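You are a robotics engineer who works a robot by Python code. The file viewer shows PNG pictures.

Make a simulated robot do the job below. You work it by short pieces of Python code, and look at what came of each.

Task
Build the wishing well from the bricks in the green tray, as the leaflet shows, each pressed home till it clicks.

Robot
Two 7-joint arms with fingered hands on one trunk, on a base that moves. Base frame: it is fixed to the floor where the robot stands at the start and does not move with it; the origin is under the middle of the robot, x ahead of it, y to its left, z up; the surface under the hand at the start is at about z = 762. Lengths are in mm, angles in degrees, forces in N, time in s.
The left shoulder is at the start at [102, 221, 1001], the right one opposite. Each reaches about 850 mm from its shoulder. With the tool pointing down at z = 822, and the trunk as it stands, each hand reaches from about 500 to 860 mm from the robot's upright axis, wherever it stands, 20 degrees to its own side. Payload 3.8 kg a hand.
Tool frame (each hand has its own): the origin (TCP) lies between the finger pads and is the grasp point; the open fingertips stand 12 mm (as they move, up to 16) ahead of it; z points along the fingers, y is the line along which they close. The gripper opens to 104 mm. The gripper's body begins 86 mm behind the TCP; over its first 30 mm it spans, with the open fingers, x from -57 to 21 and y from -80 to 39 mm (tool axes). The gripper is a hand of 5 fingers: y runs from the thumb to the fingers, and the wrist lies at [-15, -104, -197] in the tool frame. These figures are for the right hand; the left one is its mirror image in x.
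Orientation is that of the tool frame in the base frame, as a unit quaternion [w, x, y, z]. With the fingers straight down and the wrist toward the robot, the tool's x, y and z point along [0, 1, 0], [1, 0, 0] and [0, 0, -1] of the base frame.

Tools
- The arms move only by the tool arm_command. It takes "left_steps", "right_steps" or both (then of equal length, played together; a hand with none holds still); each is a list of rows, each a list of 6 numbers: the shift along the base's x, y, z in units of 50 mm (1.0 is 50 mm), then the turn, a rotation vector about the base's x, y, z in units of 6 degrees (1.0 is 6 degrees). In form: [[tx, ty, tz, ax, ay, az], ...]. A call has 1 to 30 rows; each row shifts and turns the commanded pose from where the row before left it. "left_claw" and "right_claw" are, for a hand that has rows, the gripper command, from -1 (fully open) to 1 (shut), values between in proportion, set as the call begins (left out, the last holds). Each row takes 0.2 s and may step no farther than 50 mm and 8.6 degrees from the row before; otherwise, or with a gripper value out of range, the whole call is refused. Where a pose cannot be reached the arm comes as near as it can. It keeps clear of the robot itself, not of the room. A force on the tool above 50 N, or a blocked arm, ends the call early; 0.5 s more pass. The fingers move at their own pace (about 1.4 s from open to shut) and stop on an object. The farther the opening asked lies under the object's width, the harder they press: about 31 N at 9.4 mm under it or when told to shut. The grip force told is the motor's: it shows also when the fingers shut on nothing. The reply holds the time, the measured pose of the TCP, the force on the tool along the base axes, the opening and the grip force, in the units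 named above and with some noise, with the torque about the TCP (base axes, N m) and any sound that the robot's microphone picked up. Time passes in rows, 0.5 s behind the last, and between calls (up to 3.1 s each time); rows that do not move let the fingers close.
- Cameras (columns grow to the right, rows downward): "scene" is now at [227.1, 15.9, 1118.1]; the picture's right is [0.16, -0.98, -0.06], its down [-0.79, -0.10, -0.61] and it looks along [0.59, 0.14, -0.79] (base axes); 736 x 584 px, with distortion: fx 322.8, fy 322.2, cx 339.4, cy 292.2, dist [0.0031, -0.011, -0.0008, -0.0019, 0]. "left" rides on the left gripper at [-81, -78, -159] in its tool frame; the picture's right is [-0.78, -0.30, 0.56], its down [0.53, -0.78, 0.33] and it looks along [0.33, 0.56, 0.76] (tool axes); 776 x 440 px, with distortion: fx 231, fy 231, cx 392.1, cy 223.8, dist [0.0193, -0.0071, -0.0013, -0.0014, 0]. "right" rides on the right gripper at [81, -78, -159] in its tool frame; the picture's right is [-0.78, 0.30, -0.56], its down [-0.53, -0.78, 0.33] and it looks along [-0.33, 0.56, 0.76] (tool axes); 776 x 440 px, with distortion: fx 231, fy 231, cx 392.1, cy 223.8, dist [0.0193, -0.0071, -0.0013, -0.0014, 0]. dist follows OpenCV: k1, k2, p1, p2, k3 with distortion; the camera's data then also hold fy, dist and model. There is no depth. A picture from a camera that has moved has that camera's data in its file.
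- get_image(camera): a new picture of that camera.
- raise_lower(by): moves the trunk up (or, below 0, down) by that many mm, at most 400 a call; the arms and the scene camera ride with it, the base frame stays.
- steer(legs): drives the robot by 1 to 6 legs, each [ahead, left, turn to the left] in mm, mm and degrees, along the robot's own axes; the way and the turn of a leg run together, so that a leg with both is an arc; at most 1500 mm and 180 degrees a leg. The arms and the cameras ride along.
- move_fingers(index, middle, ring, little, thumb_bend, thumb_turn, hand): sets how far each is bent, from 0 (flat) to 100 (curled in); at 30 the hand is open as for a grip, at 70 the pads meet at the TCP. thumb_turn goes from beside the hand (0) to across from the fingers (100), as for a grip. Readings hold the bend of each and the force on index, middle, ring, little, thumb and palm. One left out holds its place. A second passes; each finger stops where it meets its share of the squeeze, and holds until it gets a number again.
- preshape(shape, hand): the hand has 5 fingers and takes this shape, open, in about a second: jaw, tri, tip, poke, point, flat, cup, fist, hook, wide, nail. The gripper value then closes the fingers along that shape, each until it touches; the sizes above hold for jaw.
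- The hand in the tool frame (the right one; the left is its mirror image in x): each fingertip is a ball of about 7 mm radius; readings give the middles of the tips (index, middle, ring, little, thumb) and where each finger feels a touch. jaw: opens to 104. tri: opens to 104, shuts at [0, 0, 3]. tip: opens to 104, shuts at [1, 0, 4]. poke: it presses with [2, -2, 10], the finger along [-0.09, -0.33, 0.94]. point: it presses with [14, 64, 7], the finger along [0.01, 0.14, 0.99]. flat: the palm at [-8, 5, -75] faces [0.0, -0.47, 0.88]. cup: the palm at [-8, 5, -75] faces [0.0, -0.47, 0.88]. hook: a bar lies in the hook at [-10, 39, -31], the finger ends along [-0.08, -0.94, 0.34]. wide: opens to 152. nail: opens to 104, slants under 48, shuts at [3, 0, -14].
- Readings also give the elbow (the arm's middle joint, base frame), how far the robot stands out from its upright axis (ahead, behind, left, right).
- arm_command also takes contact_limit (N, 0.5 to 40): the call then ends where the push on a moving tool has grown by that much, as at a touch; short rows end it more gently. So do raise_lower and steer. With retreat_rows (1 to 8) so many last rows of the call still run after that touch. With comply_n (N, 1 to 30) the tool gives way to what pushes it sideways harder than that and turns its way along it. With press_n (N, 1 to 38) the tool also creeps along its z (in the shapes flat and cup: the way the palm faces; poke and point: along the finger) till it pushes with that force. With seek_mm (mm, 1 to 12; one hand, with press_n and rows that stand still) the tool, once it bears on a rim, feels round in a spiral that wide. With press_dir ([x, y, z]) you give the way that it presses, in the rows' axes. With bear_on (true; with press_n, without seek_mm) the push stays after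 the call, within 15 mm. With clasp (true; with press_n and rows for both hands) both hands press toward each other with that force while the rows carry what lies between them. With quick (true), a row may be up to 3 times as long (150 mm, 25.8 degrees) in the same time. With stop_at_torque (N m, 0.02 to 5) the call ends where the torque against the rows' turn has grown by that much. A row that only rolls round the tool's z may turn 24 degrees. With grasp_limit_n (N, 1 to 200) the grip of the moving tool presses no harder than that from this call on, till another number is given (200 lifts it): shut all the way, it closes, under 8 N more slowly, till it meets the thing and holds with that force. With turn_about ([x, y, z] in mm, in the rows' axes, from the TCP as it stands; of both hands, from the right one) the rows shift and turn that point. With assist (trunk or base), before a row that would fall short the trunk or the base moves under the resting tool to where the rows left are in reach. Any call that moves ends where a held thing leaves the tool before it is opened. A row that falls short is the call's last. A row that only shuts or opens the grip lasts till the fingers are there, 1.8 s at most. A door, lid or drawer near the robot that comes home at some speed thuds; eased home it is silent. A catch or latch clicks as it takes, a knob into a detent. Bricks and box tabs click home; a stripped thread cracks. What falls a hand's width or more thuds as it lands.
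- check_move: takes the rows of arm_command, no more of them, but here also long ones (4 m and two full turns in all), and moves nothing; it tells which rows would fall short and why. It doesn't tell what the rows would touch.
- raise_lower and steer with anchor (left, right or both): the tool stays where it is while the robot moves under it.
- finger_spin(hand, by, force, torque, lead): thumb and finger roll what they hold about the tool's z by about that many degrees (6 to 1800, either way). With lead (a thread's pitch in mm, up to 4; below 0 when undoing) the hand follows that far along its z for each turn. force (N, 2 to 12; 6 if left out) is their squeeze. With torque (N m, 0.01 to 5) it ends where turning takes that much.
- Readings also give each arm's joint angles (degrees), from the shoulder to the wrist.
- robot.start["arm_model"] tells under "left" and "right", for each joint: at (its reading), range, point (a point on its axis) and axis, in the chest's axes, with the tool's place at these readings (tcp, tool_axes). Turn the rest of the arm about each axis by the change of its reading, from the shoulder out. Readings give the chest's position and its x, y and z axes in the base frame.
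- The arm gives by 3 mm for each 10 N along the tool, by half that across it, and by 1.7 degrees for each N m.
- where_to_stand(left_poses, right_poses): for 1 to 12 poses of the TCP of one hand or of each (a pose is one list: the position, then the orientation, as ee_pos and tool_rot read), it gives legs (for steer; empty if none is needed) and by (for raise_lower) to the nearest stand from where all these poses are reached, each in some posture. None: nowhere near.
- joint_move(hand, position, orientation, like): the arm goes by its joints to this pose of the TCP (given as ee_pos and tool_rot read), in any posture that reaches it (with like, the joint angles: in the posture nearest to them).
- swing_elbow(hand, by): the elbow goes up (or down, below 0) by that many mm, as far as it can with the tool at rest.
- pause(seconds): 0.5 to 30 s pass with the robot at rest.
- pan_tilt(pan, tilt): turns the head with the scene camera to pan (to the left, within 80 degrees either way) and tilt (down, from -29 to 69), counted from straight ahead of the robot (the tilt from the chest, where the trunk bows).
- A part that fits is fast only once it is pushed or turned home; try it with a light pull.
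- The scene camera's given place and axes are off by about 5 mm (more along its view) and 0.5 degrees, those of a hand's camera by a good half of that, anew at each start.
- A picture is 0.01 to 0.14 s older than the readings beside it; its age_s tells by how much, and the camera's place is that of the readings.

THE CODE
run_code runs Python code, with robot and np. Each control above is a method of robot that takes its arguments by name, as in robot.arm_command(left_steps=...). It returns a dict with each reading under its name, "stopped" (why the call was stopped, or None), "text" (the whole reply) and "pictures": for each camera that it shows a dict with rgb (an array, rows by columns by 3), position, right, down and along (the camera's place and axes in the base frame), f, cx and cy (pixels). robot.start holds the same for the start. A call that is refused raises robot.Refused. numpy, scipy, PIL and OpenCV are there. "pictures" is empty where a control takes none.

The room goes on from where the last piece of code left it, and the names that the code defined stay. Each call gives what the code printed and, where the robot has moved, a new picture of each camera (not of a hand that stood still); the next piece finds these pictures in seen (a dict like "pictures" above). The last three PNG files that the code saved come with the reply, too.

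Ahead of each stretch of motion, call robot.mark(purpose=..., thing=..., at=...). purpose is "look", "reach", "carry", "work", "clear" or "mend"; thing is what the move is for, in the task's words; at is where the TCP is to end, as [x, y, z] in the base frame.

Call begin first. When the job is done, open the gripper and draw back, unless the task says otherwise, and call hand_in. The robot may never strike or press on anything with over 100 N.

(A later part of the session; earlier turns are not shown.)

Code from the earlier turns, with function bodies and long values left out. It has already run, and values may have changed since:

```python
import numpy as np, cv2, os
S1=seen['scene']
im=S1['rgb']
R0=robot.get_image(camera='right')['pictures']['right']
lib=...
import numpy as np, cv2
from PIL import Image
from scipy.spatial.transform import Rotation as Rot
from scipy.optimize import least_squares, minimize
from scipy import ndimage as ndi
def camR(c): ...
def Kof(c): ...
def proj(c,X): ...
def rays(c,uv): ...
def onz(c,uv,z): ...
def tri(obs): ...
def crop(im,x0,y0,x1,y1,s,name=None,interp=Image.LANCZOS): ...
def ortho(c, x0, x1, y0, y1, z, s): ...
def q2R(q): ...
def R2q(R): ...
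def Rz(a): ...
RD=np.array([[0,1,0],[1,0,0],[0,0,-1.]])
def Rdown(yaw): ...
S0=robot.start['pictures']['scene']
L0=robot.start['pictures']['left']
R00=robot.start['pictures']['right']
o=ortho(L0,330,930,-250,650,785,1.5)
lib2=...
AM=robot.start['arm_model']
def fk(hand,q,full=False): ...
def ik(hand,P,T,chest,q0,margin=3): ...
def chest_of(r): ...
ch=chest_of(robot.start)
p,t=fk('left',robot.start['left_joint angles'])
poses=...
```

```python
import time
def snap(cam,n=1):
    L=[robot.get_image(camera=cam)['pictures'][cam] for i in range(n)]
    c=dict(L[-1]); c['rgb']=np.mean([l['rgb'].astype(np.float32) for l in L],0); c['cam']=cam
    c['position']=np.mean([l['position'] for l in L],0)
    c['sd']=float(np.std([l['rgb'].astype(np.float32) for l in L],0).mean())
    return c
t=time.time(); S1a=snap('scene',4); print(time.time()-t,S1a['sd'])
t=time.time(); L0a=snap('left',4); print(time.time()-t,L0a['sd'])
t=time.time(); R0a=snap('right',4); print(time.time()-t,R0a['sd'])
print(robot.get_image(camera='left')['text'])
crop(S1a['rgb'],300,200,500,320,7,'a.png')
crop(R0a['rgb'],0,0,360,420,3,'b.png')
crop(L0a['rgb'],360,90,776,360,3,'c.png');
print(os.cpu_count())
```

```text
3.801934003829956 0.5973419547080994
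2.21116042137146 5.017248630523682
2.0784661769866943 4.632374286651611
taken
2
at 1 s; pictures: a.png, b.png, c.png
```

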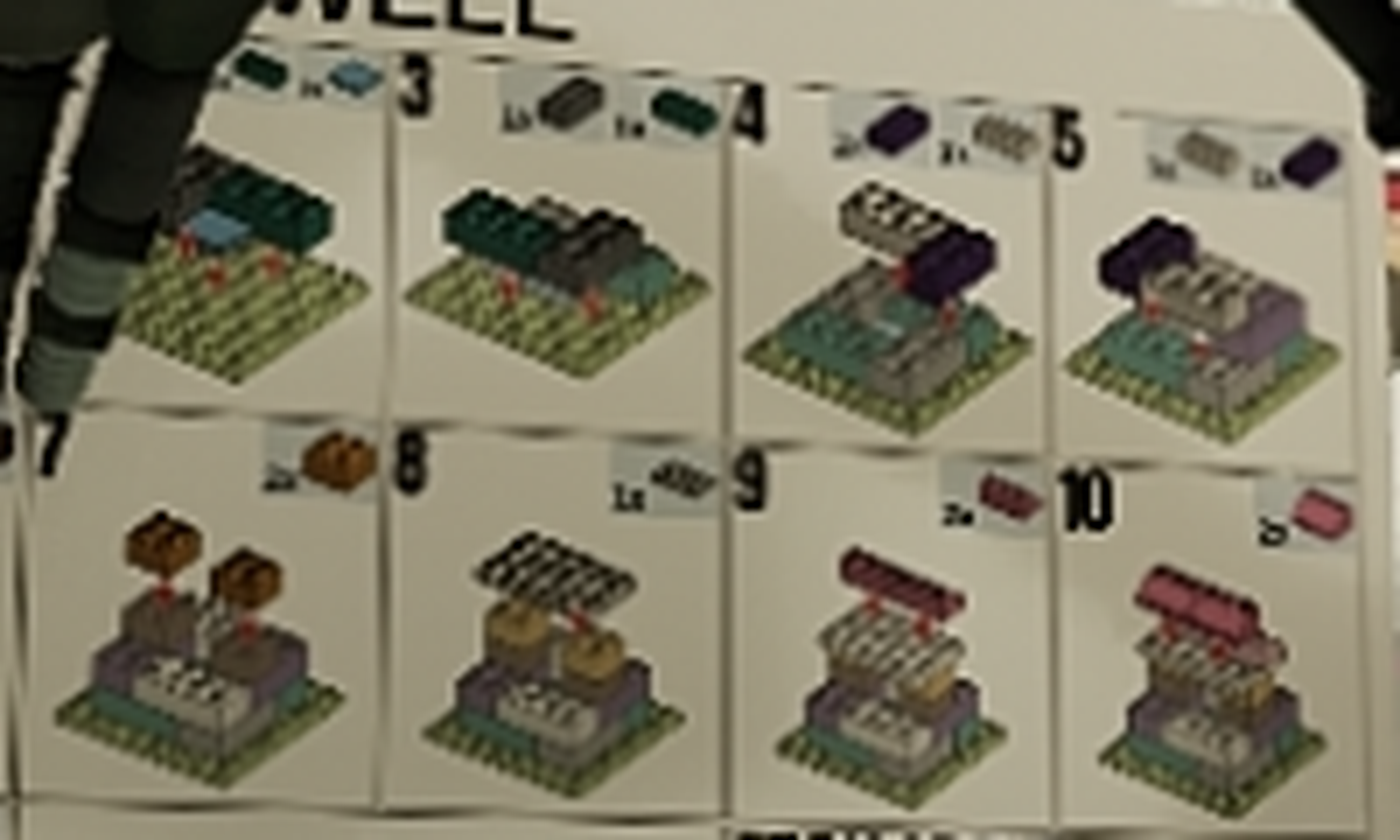

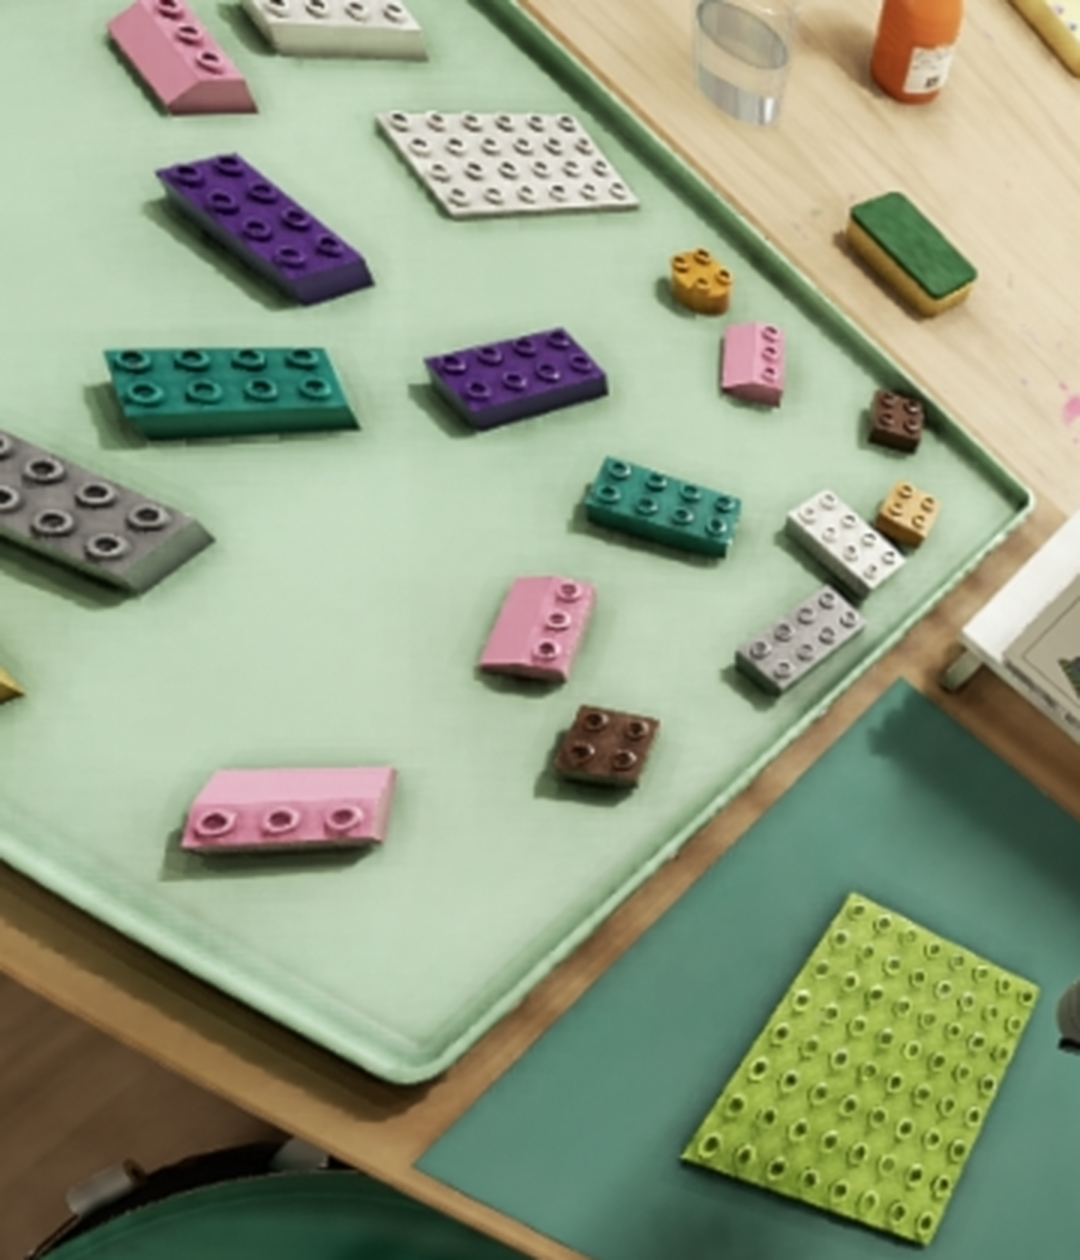

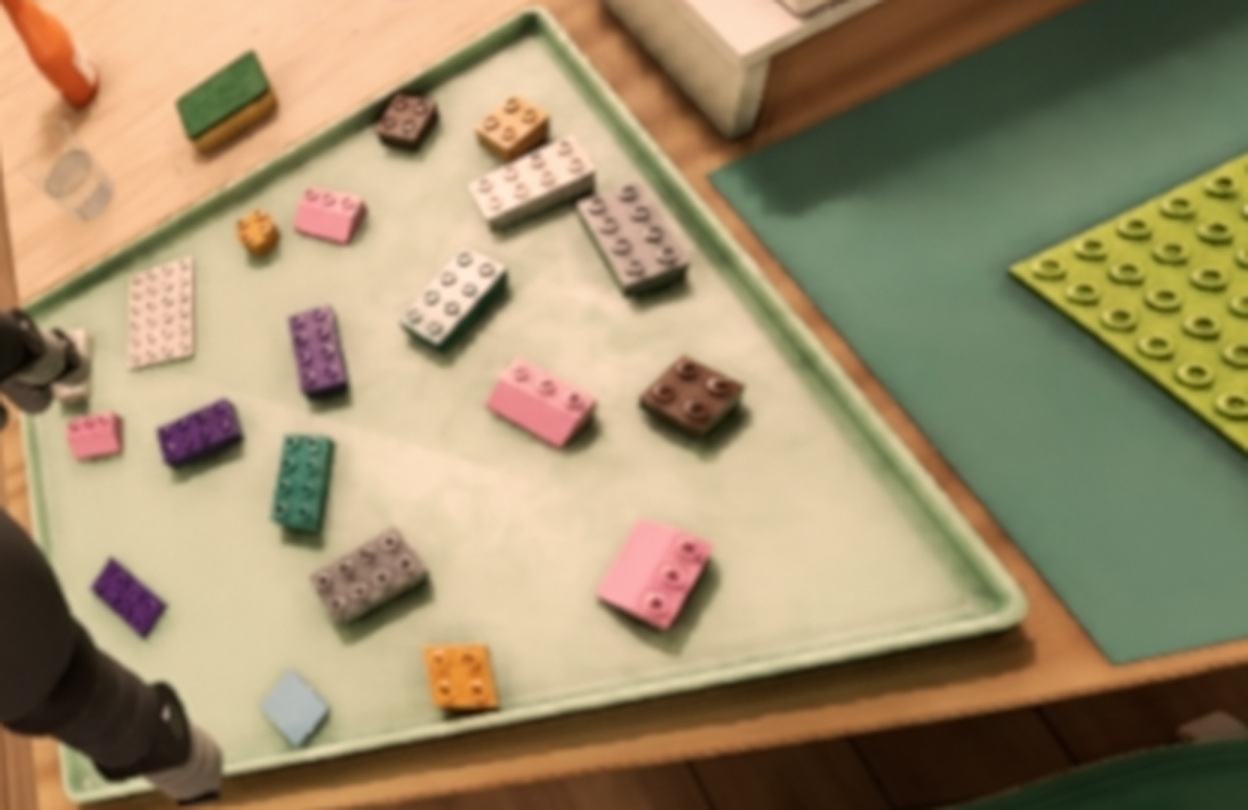

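```python
lib3=r'''
G=dict(p=16.0,H=19.2,hp=6.4,rs=4.7,hs=4.4,rh=2.9,lip=3.4,gap=0.1)
KINDS={'b24':(4,2,'H'),'b22':(2,2,'H'),'slope':(3,2,'H'),'round':(2,2,'H'),'p46':(6,4,'hp'),'p24':(4,2,'hp'),'tile':(2,2,'hp'),'base':(8,8,'hp')}
def studs_of(kind):
    nx,ny,hk=KINDS[kind]; p=G['p']; h=G[hk]
    if kind=='tile': return np.zeros((0,3))
    return np.array([[(i-(nx-1)/2)*p,(j-(ny-1)/2)*p,h] for i in range(nx) for j in range(ny) if not(kind=='slope' and j==0)])
def faces_of(kind):
    nx,ny,hk=KINDS[kind]; p=G['p']; h=G[hk]; a=nx*p/2-G['gap']; b=ny*p/2-G['gap']
    if kind=='round':
        an=np.arange(24)*np.pi/12; C=np.c_[a*np.cos(an),a*np.sin(an)]
        F=[(np.c_[C,np.full(24,h)],1)]
        for i in range(24):
            j=(i+1)%24; F.append((np.array([[*C[i],0],[*C[j],0],[*C[j],h],[*C[i],h]]),2+(i*5)//24))
        return F
    if kind=='slope':
        l=G['lip']
        return [(np.array(f,float),k) for f,k in [([[-a,0,h],[a,0,h],[a,b,h],[-a,b,h]],1),([[-a,-b,l],[a,-b,l],[a,0,h],[-a,0,h]],6),
          ([[-a,-b,0],[a,-b,0],[a,-b,l],[-a,-b,l]],2),([[a,b,0],[-a,b,0],[-a,b,h],[a,b,h]],4),
          ([[a,-b,0],[a,b,0],[a,b,h],[a,0,h],[a,-b,l]],3),([[-a,b,0],[-a,-b,0],[-a,-b,l],[-a,0,h],[-a,b,h]],5)]]
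    C=[[-a,-b],[a,-b],[a,b],[-a,b]]
    F=[(np.array([c+[h] for c in C],float),1)]
    for i in range(4):
        j=(i+1)%4; F.append((np.array([C[i]+[0],C[j]+[0],C[j]+[h],C[i]+[h]],float),2+i))
    return F
def keypts(kind):
    nx,ny,hk=KINDS[kind]; p=G['p']; h=G[hk]
    if kind=='tile': return np.array([[-12,-12,h],[12,-12,h],[12,12,h],[-12,12,h]])
    s=studs_of(kind)+[0,0,G['hs']*.6]
    if kind=='slope': s=np.r_[s,[[-16,-8,h/2],[16,-8,h/2]]]
    return s
NL=14; SS=4
_an=np.arange(16)*np.pi/8; _C=np.c_[np.cos(_an),np.sin(_an),np.zeros(16)]
def draw(lab,c,roi,kind,R,t,l0=0,flat=None):
    def px(X): return np.round((((proj(c,X@R.T+t)-roi[:2])+.5)*SS-.5)*16).clip(-1e6,1e6).astype(np.int32)
    L=lambda k: int(l0+k if flat is None else flat)
    e=R.T@(c['position']-t)
    for F,k in faces_of(kind):
        n=np.cross(F[1]-F[0],F[2]-F[1])
        if n@(e-F[0])>0: cv2.fillConvexPoly(lab,px(F),L(k),8,4)
    S=studs_of(kind)
    if len(S)==0: return
    S=S[np.argsort(-np.linalg.norm(S-e,axis=1))]
    up=np.array([0,0,G['hs']])
    A=px(S[:,None]+_C*G['rs']); B=px(S[:,None]+_C*G['rs']+up); Hh=px(S[:,None]+_C*G['rh']+up); Hb=px(S[:,None]+_C*G['rh']+up*0.1)
    for s,a,b,hh,hb in zip(S,A,B,Hh,Hb):
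        an=np.arctan2(*(e-s)[1::-1]); i0=int(np.round(an/(np.pi/8)))
        for k,(i,j) in enumerate([(-4,-1),(-1,1),(1,4)]):
            idx=np.arange(i0+i,i0+j+1)%16
            cv2.fillPoly(lab,[np.r_[a[idx],b[idx][::-1]]],L(7+k),8,4)
        cv2.fillConvexPoly(lab,b,L(10),8,4)
        cv2.fillConvexPoly(lab,hh,L(11),8,4)
        ar,it=cv2.intersectConvexConvex(hh.astype(np.float32),hb.astype(np.float32))
        if ar>0 and it is not None: cv2.fillConvexPoly(lab,np.round(it[:,0]).astype(np.int32),L(12),8,4)
BLUR={'scene':0.55,'left':0.95,'right':0.65}
def labels2basis(lab,ids,sig):
    h,w=lab.shape; h//=SS; w//=SS
    idx=(np.arange(h*SS)[:,None]//SS*w+np.arange(w*SS)[None]//SS)
    lut=np.full(65536,len(ids),np.int64); lut[ids]=np.arange(len(ids))
    B=np.bincount((lut[lab]*(h*w)+idx).ravel(),minlength=(len(ids)+1)*h*w).reshape(-1,h,w)[:-1].astype(np.float32)/SS**2
    return np.stack([cv2.GaussianBlur(b,(0,0),sig) for b in B],-1)
class View:
    # photometric fit of target parts in one picture. scene(par)->list of (kind,R,t,role) in painter's order; role 'fit','bg' (drawn, own colours) or 'mask'
    def __init__(s,c,scene,par,margin=3,mask=None,shadow=True,drop=()):
        s.c=c; s.scene=scene; s.sig=BLUR[c['cam']]; parts=scene(par); H,W=c['rgb'].shape[:2]
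        U=np.concatenate([proj(c,np.concatenate([f for f,k in faces_of(k)]+[studs_of(k)+[0,0,5]])@R.T+t) for k,R,t,ro in parts if ro=='fit'])
        lo=np.maximum(np.floor(U.min(0))-margin-3,0); hi=np.minimum(np.ceil(U.max(0))+margin+4,[W,H])
        s.ok=(hi-lo).min()>8
        if not s.ok: return
        s.roi=np.r_[lo,hi].astype(int); x0,y0,x1,y1=s.roi
        s.I=c['rgb'][y0:y1,x0:x1].astype(np.float32)
        lab=s.lab(par); fitids=[NL*(i+1)+k for i,p in enumerate(parts) if p[3]=='fit' for k in range(NL)]
        fm=labels2basis(np.isin(lab,fitids).astype(np.uint16),[1],.3)[...,0]
        m=ndi.distance_transform_edt(fm<.5)<=margin
        mk=labels2basis(lab,[1],s.sig)[...,0]>.05
        m&=~mk
        if mask is not None: m&=mask[y0:y1,x0:x1]
        s.m=m; s.ok=(m&(fm>.5)).sum()>30; s.fm=fm
        s.ids=[int(i) for i in np.unique(lab) if i!=1]
        yy,xx=np.mgrid[0:y1-y0,0:x1-x0]; s.xx=(xx/(x1-x0)-.5).astype(np.float32); s.yy=(yy/(y1-y0)-.5).astype(np.float32)
        s.fitids=[i for i in s.ids if i in fitids]; s.shadow=shadow
        s.w=np.ones(m.sum(),np.float32)
        if shadow:
            Z=[]
            for k,R,t,ro in parts:
                if ro=='fit':
                    nx,ny,hk=KINDS[k]; F=np.array([[-1,-1,0],[1,-1,0],[1,1,0],[-1,1,0]])*[nx*8,ny*8,0]
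                    for d in [(1,0),(0,1),(-1,0),(0,-1)]:
                        z=np.zeros(m.shape,np.uint8); cv2.fillConvexPoly(z,np.round((proj(c,(F+np.r_[d,0]*G[hk]*.4)@R.T+t)-s.roi[:2])*16).astype(np.int32),255,cv2.LINE_AA,4)
                        Z.append(cv2.GaussianBlur(z.astype(np.float32)/255,(0,0),1.5))
            s.Z=np.stack(Z[:4],-1)
    def lab(s,par):
        x0,y0,x1,y1=s.roi; lab=np.zeros(((y1-y0)*SS,(x1-x0)*SS),np.uint16)
        for i,(k,R,t,ro) in enumerate(s.scene(par)): draw(lab,s.c,s.roi,k,R,t,NL*(i+1),1 if ro=='mask' else None)
        return lab
    def basis(s,par):
        B=labels2basis(s.lab(par),s.ids,s.sig)
        f=B[...,[s.ids.index(i) for i in s.fitids]].sum(-1); g=1-f
        E=[f*s.xx,f*s.yy,g*s.xx,g*s.yy,f*s.xx*s.yy,f*s.xx**2,f*s.yy**2]
        B=np.concatenate([B,np.stack(E,-1)]+([s.Z*g[...,None]] if s.shadow else []),-1)
        return B[s.m]
    def solve(s,B,rob=True):
        Y=s.I[s.m]
        for it in range(3 if rob else 1):
            Bw=B*s.w[:,None]; A=Bw.T@B+np.eye(B.shape[1])*2e-2; 
            mu=Y.mean(0); C=np.linalg.solve(A,Bw.T@(Y-mu)); r=Y-mu-B@C
            if rob:
                e=np.linalg.norm(r,axis=1); s.sc=max(8,1.6*np.median(e)); s.w=1/(1+(e/s.sc/1.5)**2)
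        s.C=C; s.mu=mu; s.A=A; return r
    def cost(s,par):
        s.w[:]=1; r=s.solve(s.basis(par)); return float(np.mean(np.log1p((r**2).sum(1)/30**2)))
    def normal(s,par,steps):
        B=s.basis(par); r=s.solve(B); J=[]
        Bw=B*s.w[:,None]
        for i,st in enumerate(steps):
            d=np.zeros(len(par)); d[i]=st
            j=(s.basis(par+d)-s.basis(par-d))@s.C/(2*st)
            j=j-B@np.linalg.solve(s.A,Bw.T@j); J.append(j)
        J=np.array(J); W=s.w[None,:,None]/s.sc**2
        s.rms=float(np.sqrt((r**2).mean()))
        return np.einsum('inc,jnc->ij',J*W,J),np.einsum('inc,nc->i',J*W,r)
    def show(s,par,size=300):
        x0,y0,x1,y1=s.roi; k=size/max(x1-x0,y1-y0); sz=(int((x1-x0)*k),int((y1-y0)*k))
        I=cv2.resize(s.I*(0.65+0.35*s.m[...,None]),sz,interpolation=cv2.INTER_CUBIC).clip(0,255).astype(np.uint8)
        lab=cv2.resize(s.lab(par),sz,interpolation=cv2.INTER_NEAREST).astype(int)
        l=lab%NL; lab=np.where((l>=7)&(l<=9)&(lab>1),lab-l+1,lab); lab=np.where(l==12,lab-1,lab)
        ed=(lab!=np.roll(lab,1,0))|(lab!=np.roll(lab,1,1)); I[ed]=(I[ed]*.35+np.array([255,0,0])*.65).astype(np.uint8)
        O=np.zeros((size,size,3),np.uint8); O[:sz[1],:sz[0]]=I; return O
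def gn(views,par,steps,n=6,prior=None,verbose=False):
    par=np.array(par,float); steps=np.array(steps,float); p0=par.copy() if prior is None or len(prior)<2 else np.array(prior[1],float)
    for it in range(n):
        Hs=np.zeros((len(par),)*2); g=np.zeros(len(par))
        for v in views:
            h,b=v.normal(par,steps); Hs+=h; g+=b
        if prior is not None:
            w=1/np.array(prior[0],float)**2; Hs=Hs+np.diag(w); g=g+w*(p0-par)
        d=np.linalg.solve(Hs+np.diag(1e-3/steps**2),g)*1.3; d*=min(1,5/max(1e-9,abs(d/steps).max())); par=par+d
        if verbose: print(par,[round(v.rms,1) for v in views])
        if abs(d/steps).max()<.08: break
    return par,np.sqrt(np.diag(np.linalg.inv(Hs+np.diag(1e-3/steps**2))))
def sheet(ims,name,cols=5):
    h,w=ims[0].shape[:2]; rows=(len(ims)+cols-1)//cols; O=np.zeros((rows*h,min(cols,len(ims))*w,3),np.uint8)
    for i,I in enumerate(ims): O[i//cols*h:i//cols*h+h,i%cols*w:i%cols*w+w]=I
    Image.fromarray(O).save(name)
def coarse(v,par,dims,rng,st):
    import itertools
    best=(v.cost(np.array(par,float)),np.array(par,float))
    for d in itertools.product(*[np.arange(-r,r+1e-6,s_) for r,s_ in zip(rng,st)]):
        p=np.array(par,float); p[list(dims)]+=d; c=v.cost(p)
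        if c<best[0]: best=(c,p)
    return best[1]
'''
open('lib3.py','w').write(lib3); exec(lib3)
S0=dict(S0,cam='scene'); 
def o2w(u,v): return 930-v/1.5, 650-u/1.5
# from the left camera's plan view (top faces at z=785): name:(kind,u,v,yaw of long axis)
init={'white1':('b24',312,220,-25),'p46':('p46',462,245,-22),'round':('round',614,218,0),'slope1':('slope',688,262,-150),'brown1':('b22',812,215,30),
'orange1':('b22',877,308,5),'white2':('b24',852,373,82),'grey1':('b24',876,482,-13),'teal1':('b24',733,440,-68),'purple1':('b24',601,408,-16),'purple2':('b24',436,412,83),
'slope2':('slope',310,335,-110),'p24':('p24',283,548,30),'teal2':('b24',517,527,-38),'grey2':('b24',526,642,92),'slope3':('slope',732,575,-158),'brown2':('b22',820,627,13),
'slope4':('slope',720,738,122),'orange2':('b22',556,750,-15),'tile':('tile',411,722,25)}
ZT=765.
PARTS={}
for n,(k,u,v,yaw) in init.items():
    x,y=o2w(u,v); X=np.array([x,y,785.]); h=G[KINDS[k][2]]
    X=onz(L0a,proj(L0a,X),ZT+h*(0.7 if k=='slope' else 1))
    PARTS[n]=dict(kind=k,p=np.array([X[0],X[1],ZT,yaw]))
PARTS['base']=dict(kind='base',p=np.array([437,-91,762.,-2]))
def overlay(c,parts,s=2,name='a.png',box=None):
    H,W=c['rgb'].shape[:2]; roi=np.array(box if box else [0,0,W,H]); x0,y0,x1,y1=roi
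    lab=np.zeros(((y1-y0)*SS,(x1-x0)*SS),np.uint16)
    for i,(k,R,t,*_) in enumerate(parts): draw(lab,c,roi,k,R,t,NL*(i+1))
    sz=(int((x1-x0)*s),int((y1-y0)*s))
    I=cv2.resize(c['rgb'][y0:y1,x0:x1].astype(np.float32),sz,interpolation=cv2.INTER_CUBIC).clip(0,255).astype(np.uint8)
    lab=cv2.resize(lab,sz,interpolation=cv2.INTER_NEAREST).astype(int); l=lab%NL
    lab=np.where((l>=7)&(l<=9),lab-l+1,lab); lab=np.where(l>=11,lab-l+10,lab)
    ed=(lab!=np.roll(lab,1,0))|(lab!=np.roll(lab,1,1)); I[ed]=(I[ed]*.3+np.array([255,0,0])*.7).astype(np.uint8)
    if name: Image.fromarray(I).save(name)
    return I
def plist(names=None): return [(PARTS[n]['kind'],Rz(PARTS[n]['p'][3]),PARTS[n]['p'][:3]) for n in (names or PARTS)]
overlay(S0,plist(),2.6,'a.png',[10,120,550,410]);overlay(R0a,plist(),3,'b.png',[0,0,360,420]);overlay(L0a,plist(),3.3,'c.png',[360,90,776,360]);
```

```text
at 1 s; pictures: a.png, b.png, c.png
```

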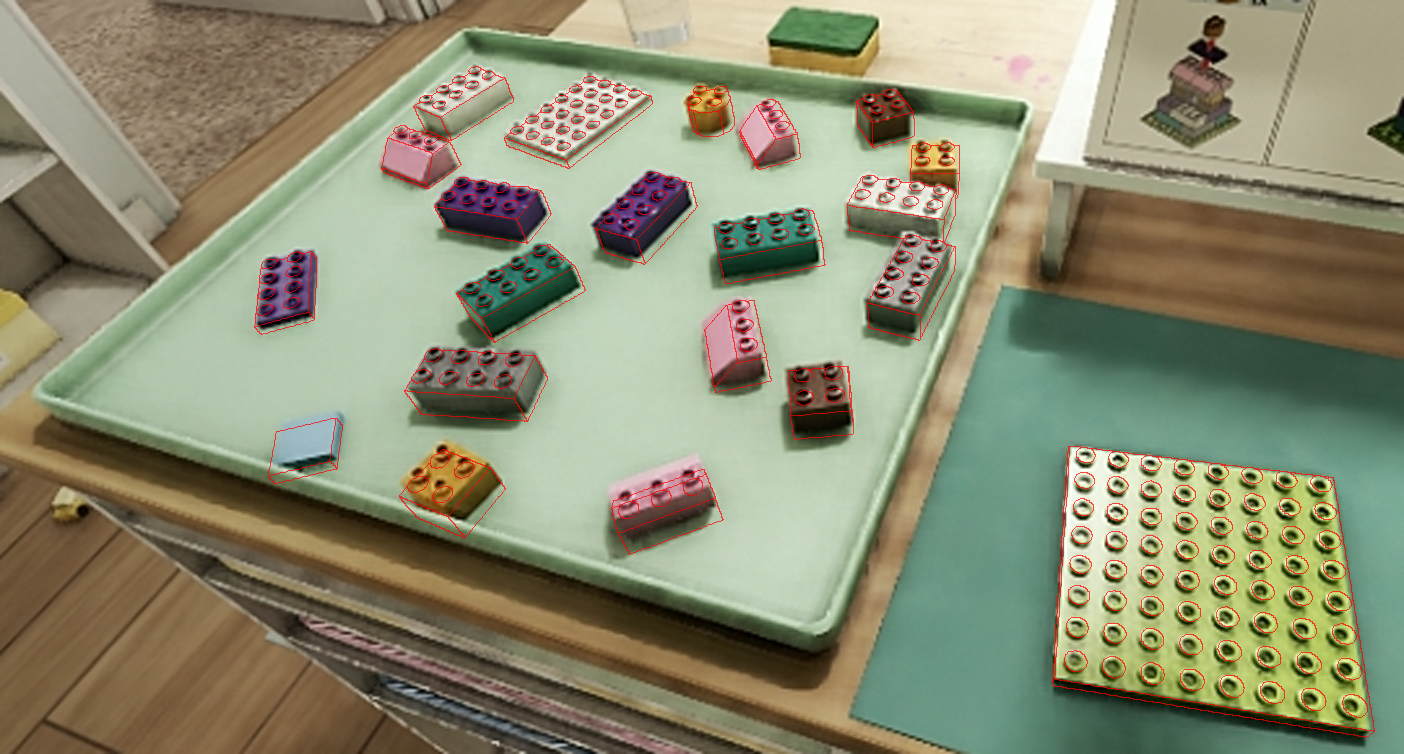

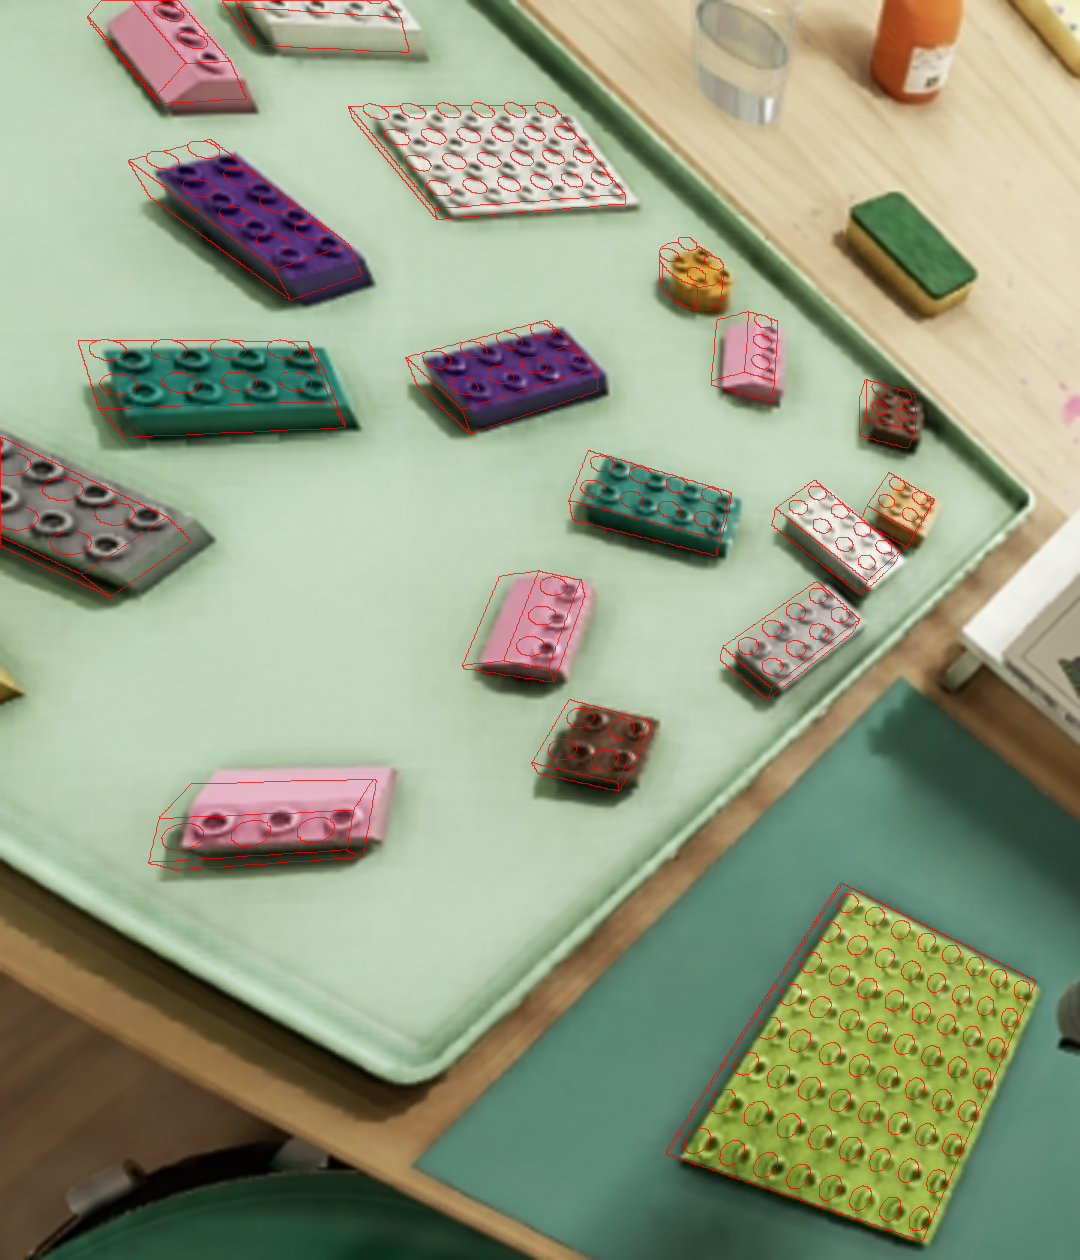

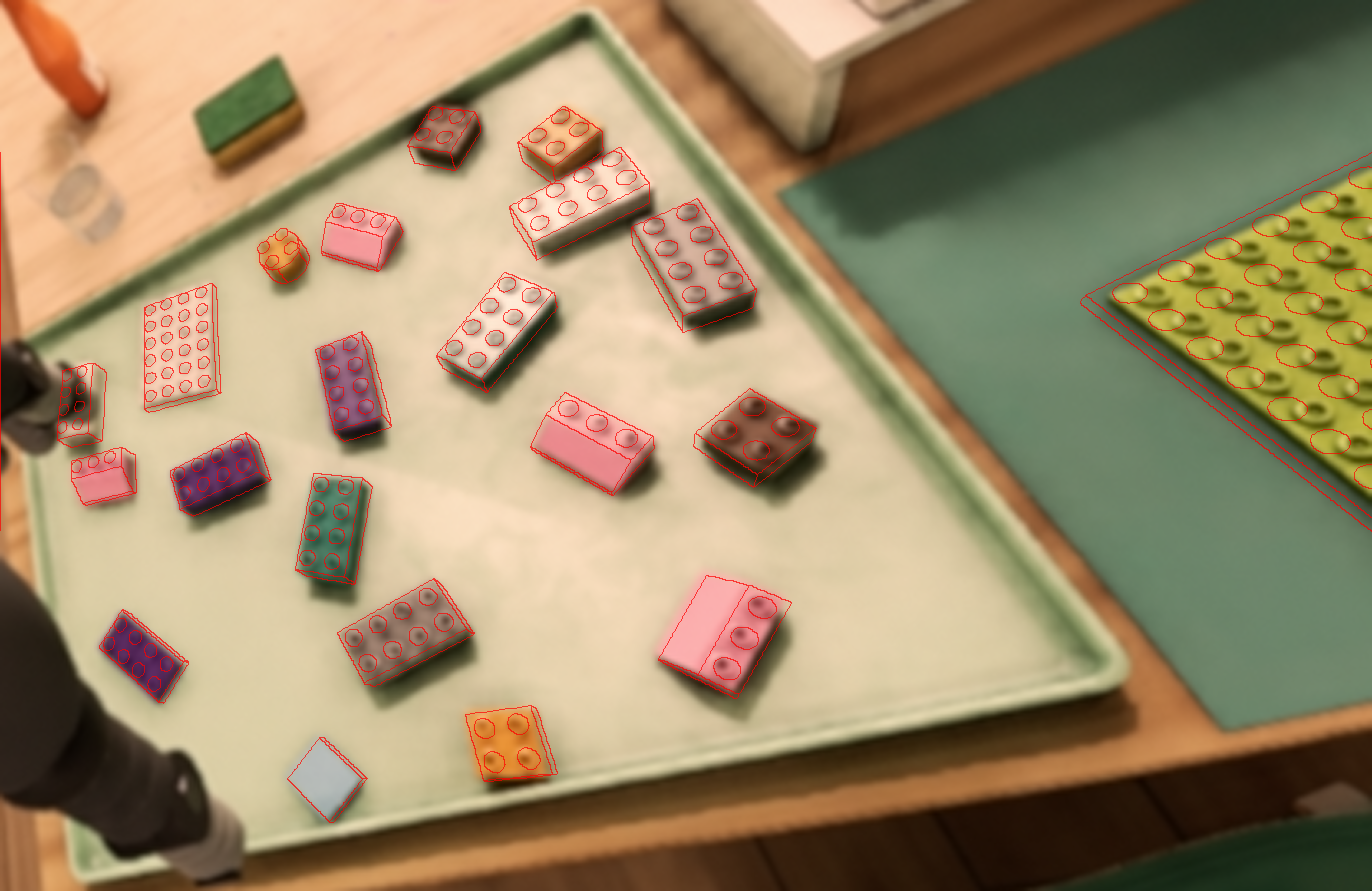

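```python
CAL={'scene':np.zeros(6),'left':np.zeros(6),'right':np.zeros(6)}
def cal(c,e=None):
    e=CAL[c['cam']] if e is None else e
    R=camR(c); R2=R@Rot.from_rotvec(np.radians(e[3:])).as_matrix()
    return dict(c,position=c['position']+R@e[:3],right=R2[:,0],down=R2[:,1],along=R2[:,2])
def one(kind,z): return lambda p:[(kind,Rz(p[2]),np.array([p[0],p[1],z]),'fit')]
def visible(c,n,frac=.75):
    P=PARTS[n]; U=proj(c,keypts(P['kind'])@Rz(P['p'][3]).T+P['p'][:3]); H,W=c['rgb'].shape[:2]
    return np.mean((U[:,0]>2)&(U[:,0]<W-2)&(U[:,1]>2)&(U[:,1]<H-2))>=frac
PICS={'S0':S0,'S1':S1a,'L0':L0a,'R0':R0a}
OBS={}
def fit_obs(pn,n,do_coarse=True,off=(0,0)):
    c=cal(PICS[pn]); P=PARTS[n]; par=P['p'][[0,1,3]].copy(); par[:2]+=off; z=P['p'][2]
    sc=one(P['kind'],z)
    if do_coarse:
        v=View(c,sc,par,margin=6,shadow=False)
        if not v.ok: return None
        par=coarse(v,par,(0,1),(4,4),(2,2))
    for k in range(2):
        v=View(c,sc,par); par,sd=gn([v],par,[.4,.4,1 if n!='base' else .3],n=4)
    X=keypts(P['kind'])@Rz(par[2]).T+[par[0],par[1],z]
    OBS[pn,n]=dict(uv=proj(c,X),par=par,sd=sd,rms=v.rms)
    return v.show(par,220)
t=time.time()
for pn,off in [('S0',(2,1)),('R0',(2,-4)),('L0',(0,0))]:
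    ims=[]
    for n in PARTS:
        if not visible(PICS[pn],n,.3 if n=='base' else .75) or (pn,n)==('L0','white1'): continue
        o=off
        if n=='base': o={'S0':(0,0),'R0':(0,-6),'L0':(-2,-4)}[pn]
        I=fit_obs(pn,n,off=o)
        if I is not None: ims.append(I)
    sheet(ims,f'f_{pn}.png',6); print(pn,time.time()-t)
for n in PARTS: print(n,[OBS[pn,n]['par'] for pn in PICS if (pn,n) in OBS])
```

```text
S0 10.07096552848816
R0 18.392358779907227
L0 27.546838998794556
white1 [array([786.23, 441.79, -23.76])]
p46 [array([781.99, 347.12, -23.53]), array([779.32, 346.39, -23.93]), array([781.49, 337.52, -23.91])]
round [array([785.95, 243.52, -11.2 ]), array([781.92, 242.01, -13.32]), array([784.12, 233.3 , -13.04])]
slope1 [array([ 759.24,  192.72, -150.4 ]), array([ 756.54,  188.93, -149.01]), array([ 757.66,  183.29, -149.32])]
brown1 [array([787.56, 109.55,  27.75]), array([783.48, 106.69,  26.85]), array([784.91, 100.62,  27.47])]
orange1 [array([728.8 ,  66.43,   7.74]), array([724.44,  62.97,   6.73]), array([726.41,  57.98,   7.73])]
white2 [array([682.  ,  83.09,  78.64]), array([677.87,  79.7 ,  78.64]), array([680.2 ,  75.05,  78.23])]
grey1 [array([612.08,  68.06, -12.95]), array([608.01,  63.92, -13.02]), array([611.13,  60.31, -13.19])]
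teal1 [array([639.1 , 163.13, -70.19]), array([635.17, 159.89, -70.21]), array([638.26, 154.69, -70.54])]
purple1 [array([660.95, 252.85, -18.21]), array([657.91, 251.02, -19.52]), array([660.43, 243.95, -18.7 ])]
purple2 [array([655.28, 360.3 ,  80.41]), array([652.25, 359.34,  80.66]), array([655.72, 351.29,  80.38])]
slope2 [array([ 709.26,  445.72, -114.12]), array([ 706.86,  445.97, -114.33]), array([ 708.93,  436.5 , -113.48])]
p24 [array([572.14, 468.65,  29.03]), array([568.55, 469.63,  29.34])]
teal2 [array([580.28, 307.48, -36.1 ]), array([577.25, 306.2 , -36.84]), array([580.91, 298.98, -36.98])]
grey2 [array([505.41, 299.9 ,  93.67]), array([499.85, 297.89,  92.75])]
slope3 [array([ 550.84,  163.29, -158.93]), array([ 546.95,  159.37, -159.04]), array([ 550.68,  155.69, -158.94])]
brown2 [array([514.72, 104.89,  16.89]), array([509.82, 100.55,  17.4 ]), array([514.06,  97.31,  16.6 ])]
slope4 [array([435.54, 172.47, 122.53]), array([439.9 , 170.31, 121.7 ]), array([437.29, 164.05, 122.24])]
orange2 [array([435.6 , 282.02, -20.58]), array([427.67, 280.88, -15.31])]
tile [array([455.52, 381.35,  22.94]), array([449.35, 381.59,  24.12])]
base [array([436.37, -90.7 ,  -2.45]), array([432.09, -96.17,  -1.72]), array([436.03, -97.69,  -2.59])]
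at 1 s; pictures: f_S0.png, f_R0.png, f_L0.png
```

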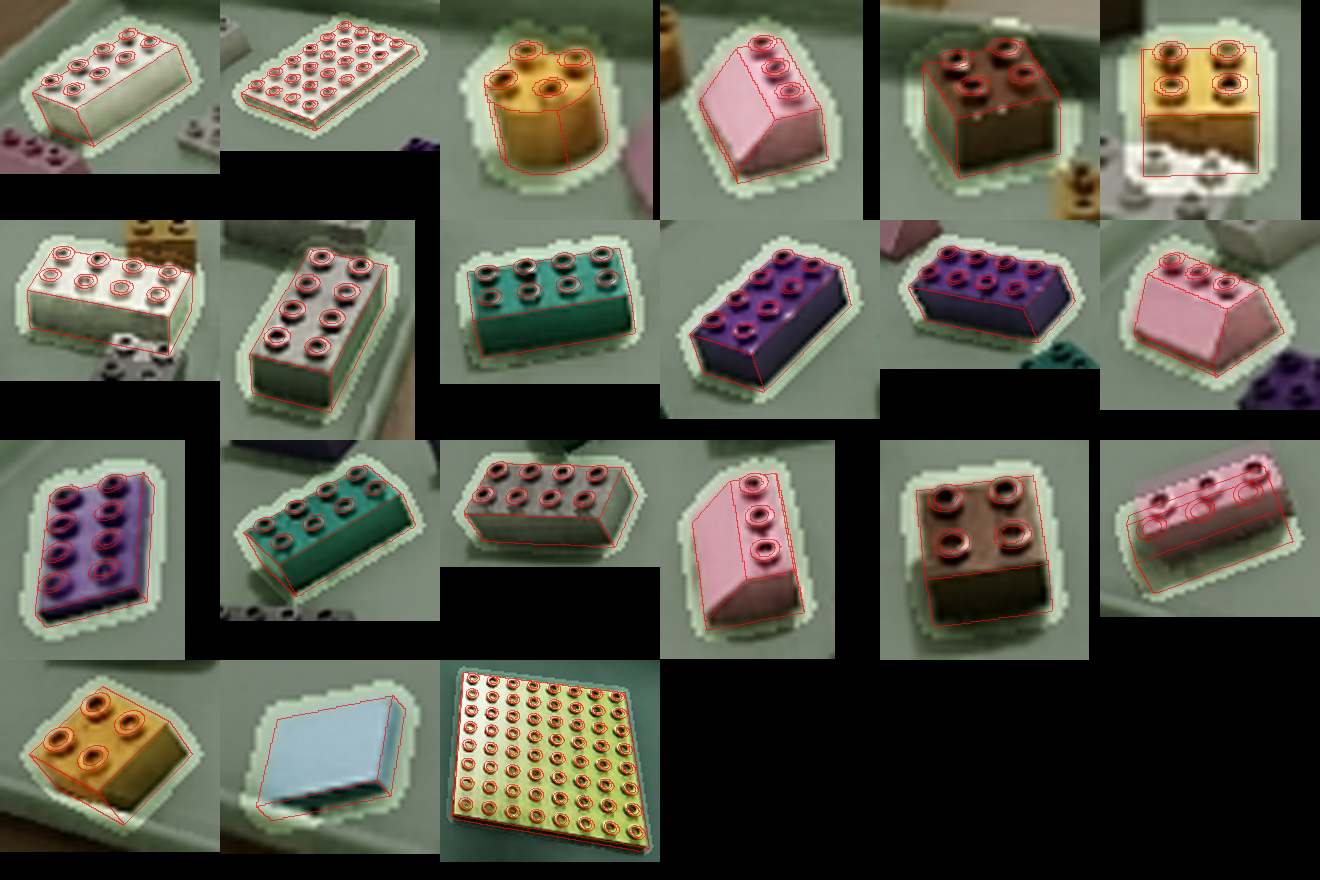

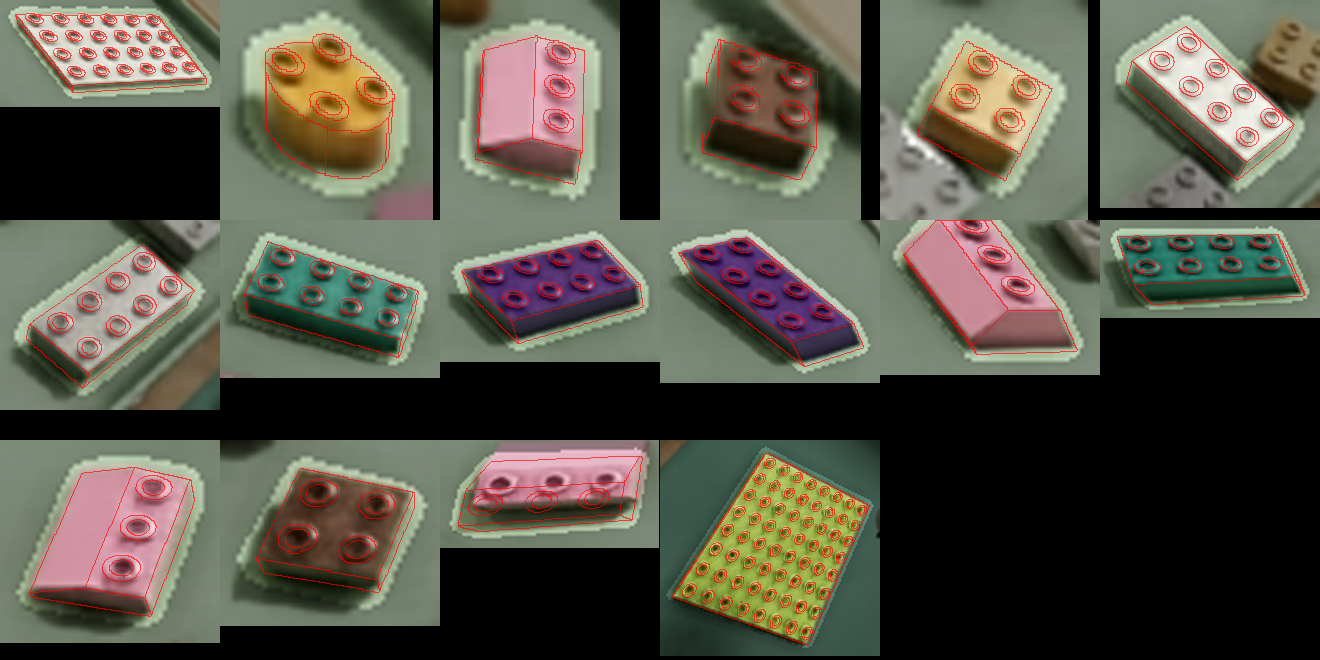

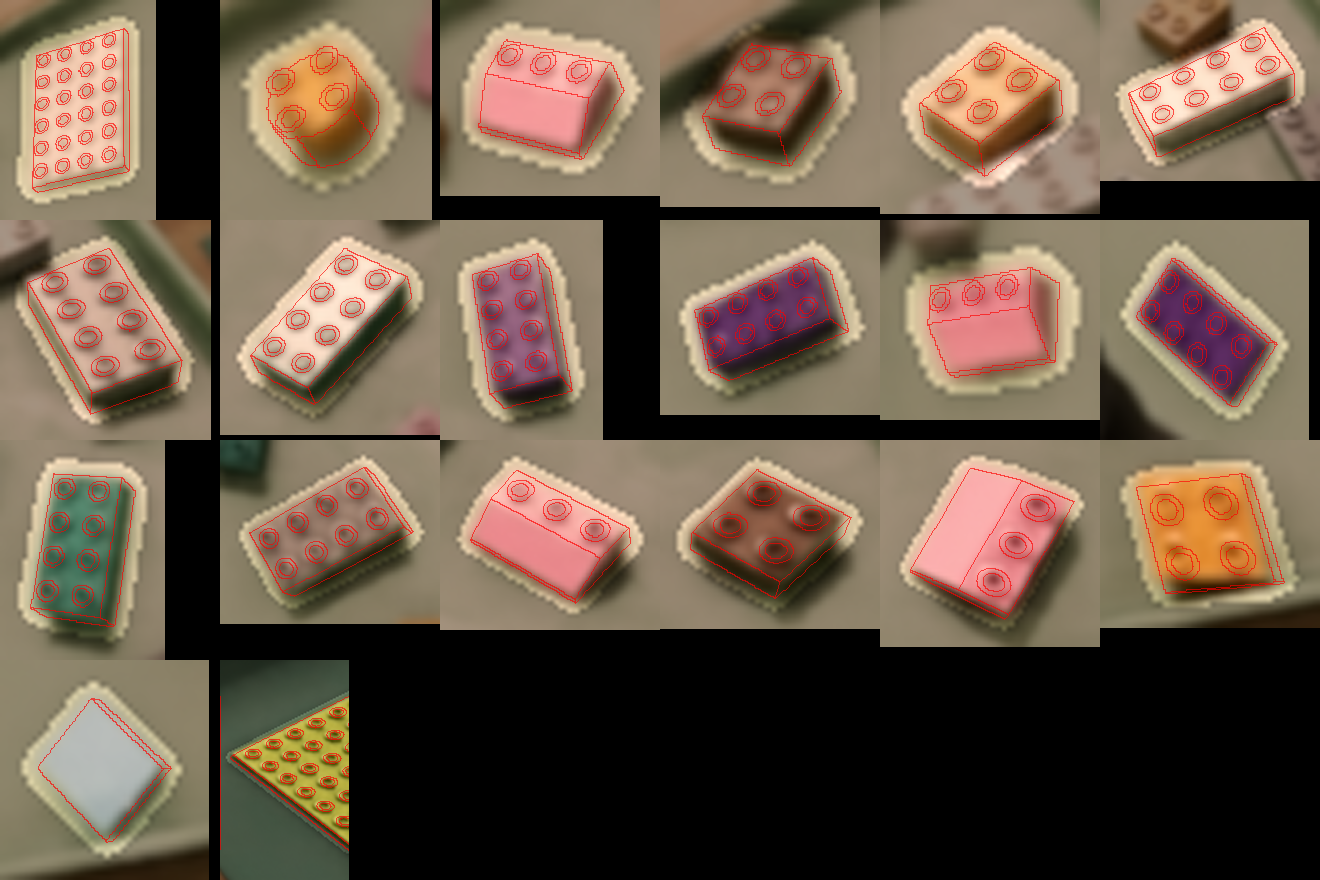

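```python
ZS={'tray':765.,'base':762.}
def BA(skip=(),verbose=True,zprior=(4,3)):
    names=[n for n in PARTS if any(k[1]==n and k not in skip for k in OBS)]; pics=sorted({k[0] for k in OBS}); cams=list(CAL)
    x0=np.r_[np.concatenate([CAL[c] for c in cams]),ZS['tray'],ZS['base'],np.concatenate([PARTS[n]['p'][[0,1,3]] for n in names]),np.zeros(6*len(pics))]
    o=20+3*len(names)
    def res(x,info=False):
        C={pn:cal(PICS[pn],x[6*cams.index(PICS[pn]['cam']):][:6]+x[o+6*i:o+6*i+6]) for i,pn in enumerate(pics)}
        r=[];inf={}
        for (pn,n),ob in OBS.items():
            if (pn,n) in skip: continue
            p=x[20+3*names.index(n):][:3]; z=x[19] if n=='base' else x[18]
            U=proj(C[pn],keypts(PARTS[n]['kind'])@Rz(p[2]).T+[p[0],p[1],z]); H,W=PICS[pn]['rgb'].shape[:2]
            ok=(ob['uv'][:,0]>0)&(ob['uv'][:,0]<W)&(ob['uv'][:,1]>0)&(ob['uv'][:,1]<H)
            e=(U-ob['uv'])[ok]; inf[pn,n]=e.mean(0)
            m=np.sqrt((e**2).mean()); r.append(e.ravel()/0.25*np.sqrt((4 if n=='base' else 2)/len(e))/np.sqrt(1+(m/.5)**2)**.5)
        if info: return inf
        pr=[x[6*i:6*i+6]/(np.array([4,4,6,.5,.5,.5]) if c=='scene' else np.array([2,2,3,.3,.3,.3])) for i,c in enumerate(cams)]
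        return np.concatenate(r+pr+[[(x[18]-765)/zprior[0],(x[19]-762)/zprior[1]],x[o:]/np.tile([.3,.3,.3,.05,.05,.05],len(pics))])
    s=least_squares(res,x0,x_scale='jac'); x=s.x
    for i,c in enumerate(cams): CAL[c]=x[6*i:6*i+6]
    ZS['tray'],ZS['base']=x[18:20]
    for i,n in enumerate(names):
        p=x[20+3*i:][:3]; PARTS[n]['p']=np.array([p[0],p[1],x[19] if n=='base' else x[18],p[2]])
    if verbose:
        sd=np.sqrt(np.diag(np.linalg.inv(s.jac.T@s.jac)))
        print(CAL,ZS,'cost',s.cost,'sd',sd[:20]); print('perpic',dict(zip(pics,x[o:].reshape(-1,6))))
        inf=res(x,True); print({k:np.round(v,1) for k,v in inf.items() if abs(v).max()>.4})
BA(skip=[('S0','slope4'),('R0','slope4'),('L0','orange2')])
for rep in range(2):
    for pn in PICS:
        for n in PARTS:
            if not visible(cal(PICS[pn]),n,.3 if n=='base' else .75) or (pn,n)==('L0','white1'): continue
            fit_obs(pn,n,do_coarse=(pn=='S1' and rep==0))
    BA()
print(PARTS['base'])
```

```text
{'scene': array([ 5.1 , -0.34, -2.76, -0.03, -0.06,  0.1 ]), 'left': array([ 1.13,  0.22,  4.78,  0.52,  0.08, -0.17]), 'right': array([-0.65, -0.49, -3.85,  0.26,  0.05, -0.03])} {'tray': np.float64(767.2108975738963), 'base': np.float64(763.0037470860049)} cost 35.162294768576665 sd [1.68 1.48 1.75 0.09 0.14 0.16 1.45 1.51 1.7  0.16 0.15 0.17 1.44 1.47 1.65 0.15 0.14 0.16 1.55 1.51]
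perpic {'L0': array([ 0.03,  0.01,  0.05,  0.01,  0.  , -0.  ]), 'R0': array([-0.01, -0.01, -0.04,  0.01,  0.  , -0.  ]), 'S0': array([ 0.03, -0.  , -0.01, -0.  , -0.  ,  0.  ])}
{}
{'scene': array([ 5.39,  1.71, -8.21, -0.19, -0.09,  0.03]), 'left': array([ 0.62,  1.43,  0.81,  0.34,  0.24, -0.18]), 'right': array([ 0.99,  1.53, -7.7 ,  0.16, -0.02, -0.19])} {'tray': np.float64(768.3020842381435), 'base': np.float64(764.165219032111)} cost 51.91473093677781 sd [1.15 1.07 0.89 0.07 0.1  0.09 1.42 1.11 1.12 0.13 0.12 0.11 0.95 1.26 1.19 0.11 0.12 0.12 1.3  1.23]
perpic {'L0': array([ 0.01,  0.03,  0.01,  0.01,  0.01, -0.01]), 'R0': array([ 0.02,  0.03, -0.08,  0.  , -0.  , -0.01]), 'S0': array([ 0.21, -0.09,  0.04,  0.04,  0.02,  0.01]), 'S1': array([-0.18,  0.1 , -0.06, -0.05, -0.02, -0.01])}
{('L0', 'round'): array([ 0.3, -0.5]), ('L0', 'slope1'): array([-0.2,  0.5])}
{'scene': array([ 5.32,  1.97, -8.12, -0.22, -0.08,  0.03]), 'left': array([ 0.39,  1.48,  1.14,  0.33,  0.28, -0.16]), 'right': array([ 1.04,  1.39, -7.48,  0.12, -0.05, -0.22])} {'tray': np.float64(767.6866647819747), 'base': np.float64(763.6678467325495)} cost 43.75100082530662 sd [1.15 1.07 0.89 0.07 0.1  0.09 1.42 1.11 1.12 0.13 0.12 0.11 0.94 1.26 1.19 0.11 0.12 0.11 1.3  1.22]
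perpic {'L0': array([ 0.01,  0.03,  0.01,  0.01,  0.01, -0.  ]), 'R0': array([ 0.02,  0.03, -0.07,  0.  , -0.  , -0.01]), 'S0': array([ 0.15, -0.13,  0.01,  0.04,  0.02,  0.01]), 'S1': array([-0.12,  0.14, -0.03, -0.04, -0.02, -0.01])}
{('L0', 'round'): array([ 0.4, -0.6])}
{'kind': 'base', 'p': array([431.39, -97.94, 763.67,  -2.35])}
at 1 s; pictures: none, as the robot has not moved
```

```python
G0=dict(G)
def geofit(n,keys,pics):
    P=PARTS[n]; k=P['kind']
    def sc(p):
        for key,v in zip(keys,p[4:]): G[key]=v
        return [(k,Rz(p[3]),p[:3],'fit')]
    par=np.r_[P['p'],[G0[q] for q in keys]]
    for rep in range(2):
        vs=[View(cal(PICS[pn]),sc,par) for pn in pics if (pn,n) in OBS]
        par,sd=gn(vs,par,[.4,.4,.4,.6]+[.35]*len(keys),n=5)
    G.update(G0); print(n,par,sd)
for n in ['teal2','purple2','teal1','purple1','brown2','grey2']: geofit(n,['H','hs','rs','rh','gap'],['S0','R0','S1','L0'])
for n in ['slope3','slope2','slope4']: geofit(n,['H','lip','hs'],['S0','R0','S1','L0'])
for n in ['p24','p46','base']: geofit(n,['hp','hs','rs','rh'],['S0','R0','S1','L0'])
geofit('tile',['hp'],['S0','L0'])
```

```text
teal2 [576.29 303.4  767.41 -36.71  17.71   4.38   4.48   2.99   0.38] [0.03 0.04 0.07 0.04 0.07 0.05 0.03 0.03 0.03]
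purple2 [652.04 356.72 766.8   80.77  18.23   4.27   4.33   2.96   0.59] [0.04 0.04 0.08 0.05 0.08 0.05 0.03 0.05 0.02]
teal1 [634.   156.96 769.51 -70.33  17.59   4.4    4.36   2.96   0.45] [0.03 0.02 0.07 0.04 0.07 0.04 0.02 0.03 0.02]
purple1 [656.37 247.27 768.8  -18.78  17.73   4.46   4.31   3.1    0.52] [0.04 0.03 0.07 0.04 0.06 0.05 0.03 0.04 0.02]
brown2 [509.94  98.7  767.17  17.72  19.43   4.84   4.51   2.97   0.61] [0.03 0.02 0.11 0.07 0.11 0.06 0.03 0.04 0.02]
grey2 [499.57 295.02 768.1   93.67  18.81   4.16   4.62   2.6    0.52] [0.05 0.05 0.12 0.07 0.11 0.08 0.05 0.05 0.05]
slope3 [ 546.23  157.23  769.8  -158.33   16.56    5.12    5.05] [0.03 0.02 0.08 0.05 0.07 0.09 0.05]
slope2 [ 704.69  442.02  767.78 -112.8    17.97    4.48    4.22] [0.05 0.06 0.08 0.05 0.08 0.14 0.06]
slope4 [440.32 167.94 768.04 121.94  17.71   6.61   4.46] [0.01 0.02 0.09 0.03 0.09 0.13 0.06]
p24 [566.68 464.53 767.93  29.13   5.7    4.21   4.34   2.27] [0.06 0.07 0.07 0.06 0.08 0.07 0.05 0.11]
p46 [778.47 342.89 768.39 -23.71   4.19   4.23   4.47   2.58] [0.03 0.03 0.06 0.02 0.06 0.04 0.03 0.03]
base [431.54 -98.06 763.41  -2.42   6.06   3.69   4.47   2.86] [0.01 0.01 0.03 0.01 0.03 0.02 0.01 0.01]
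tile [450.35 378.31 767.33  23.02   5.19] [0.08 0.12 0.13 0.12 0.09]
at 1 s; pictures: none, as the robot has not moved
```

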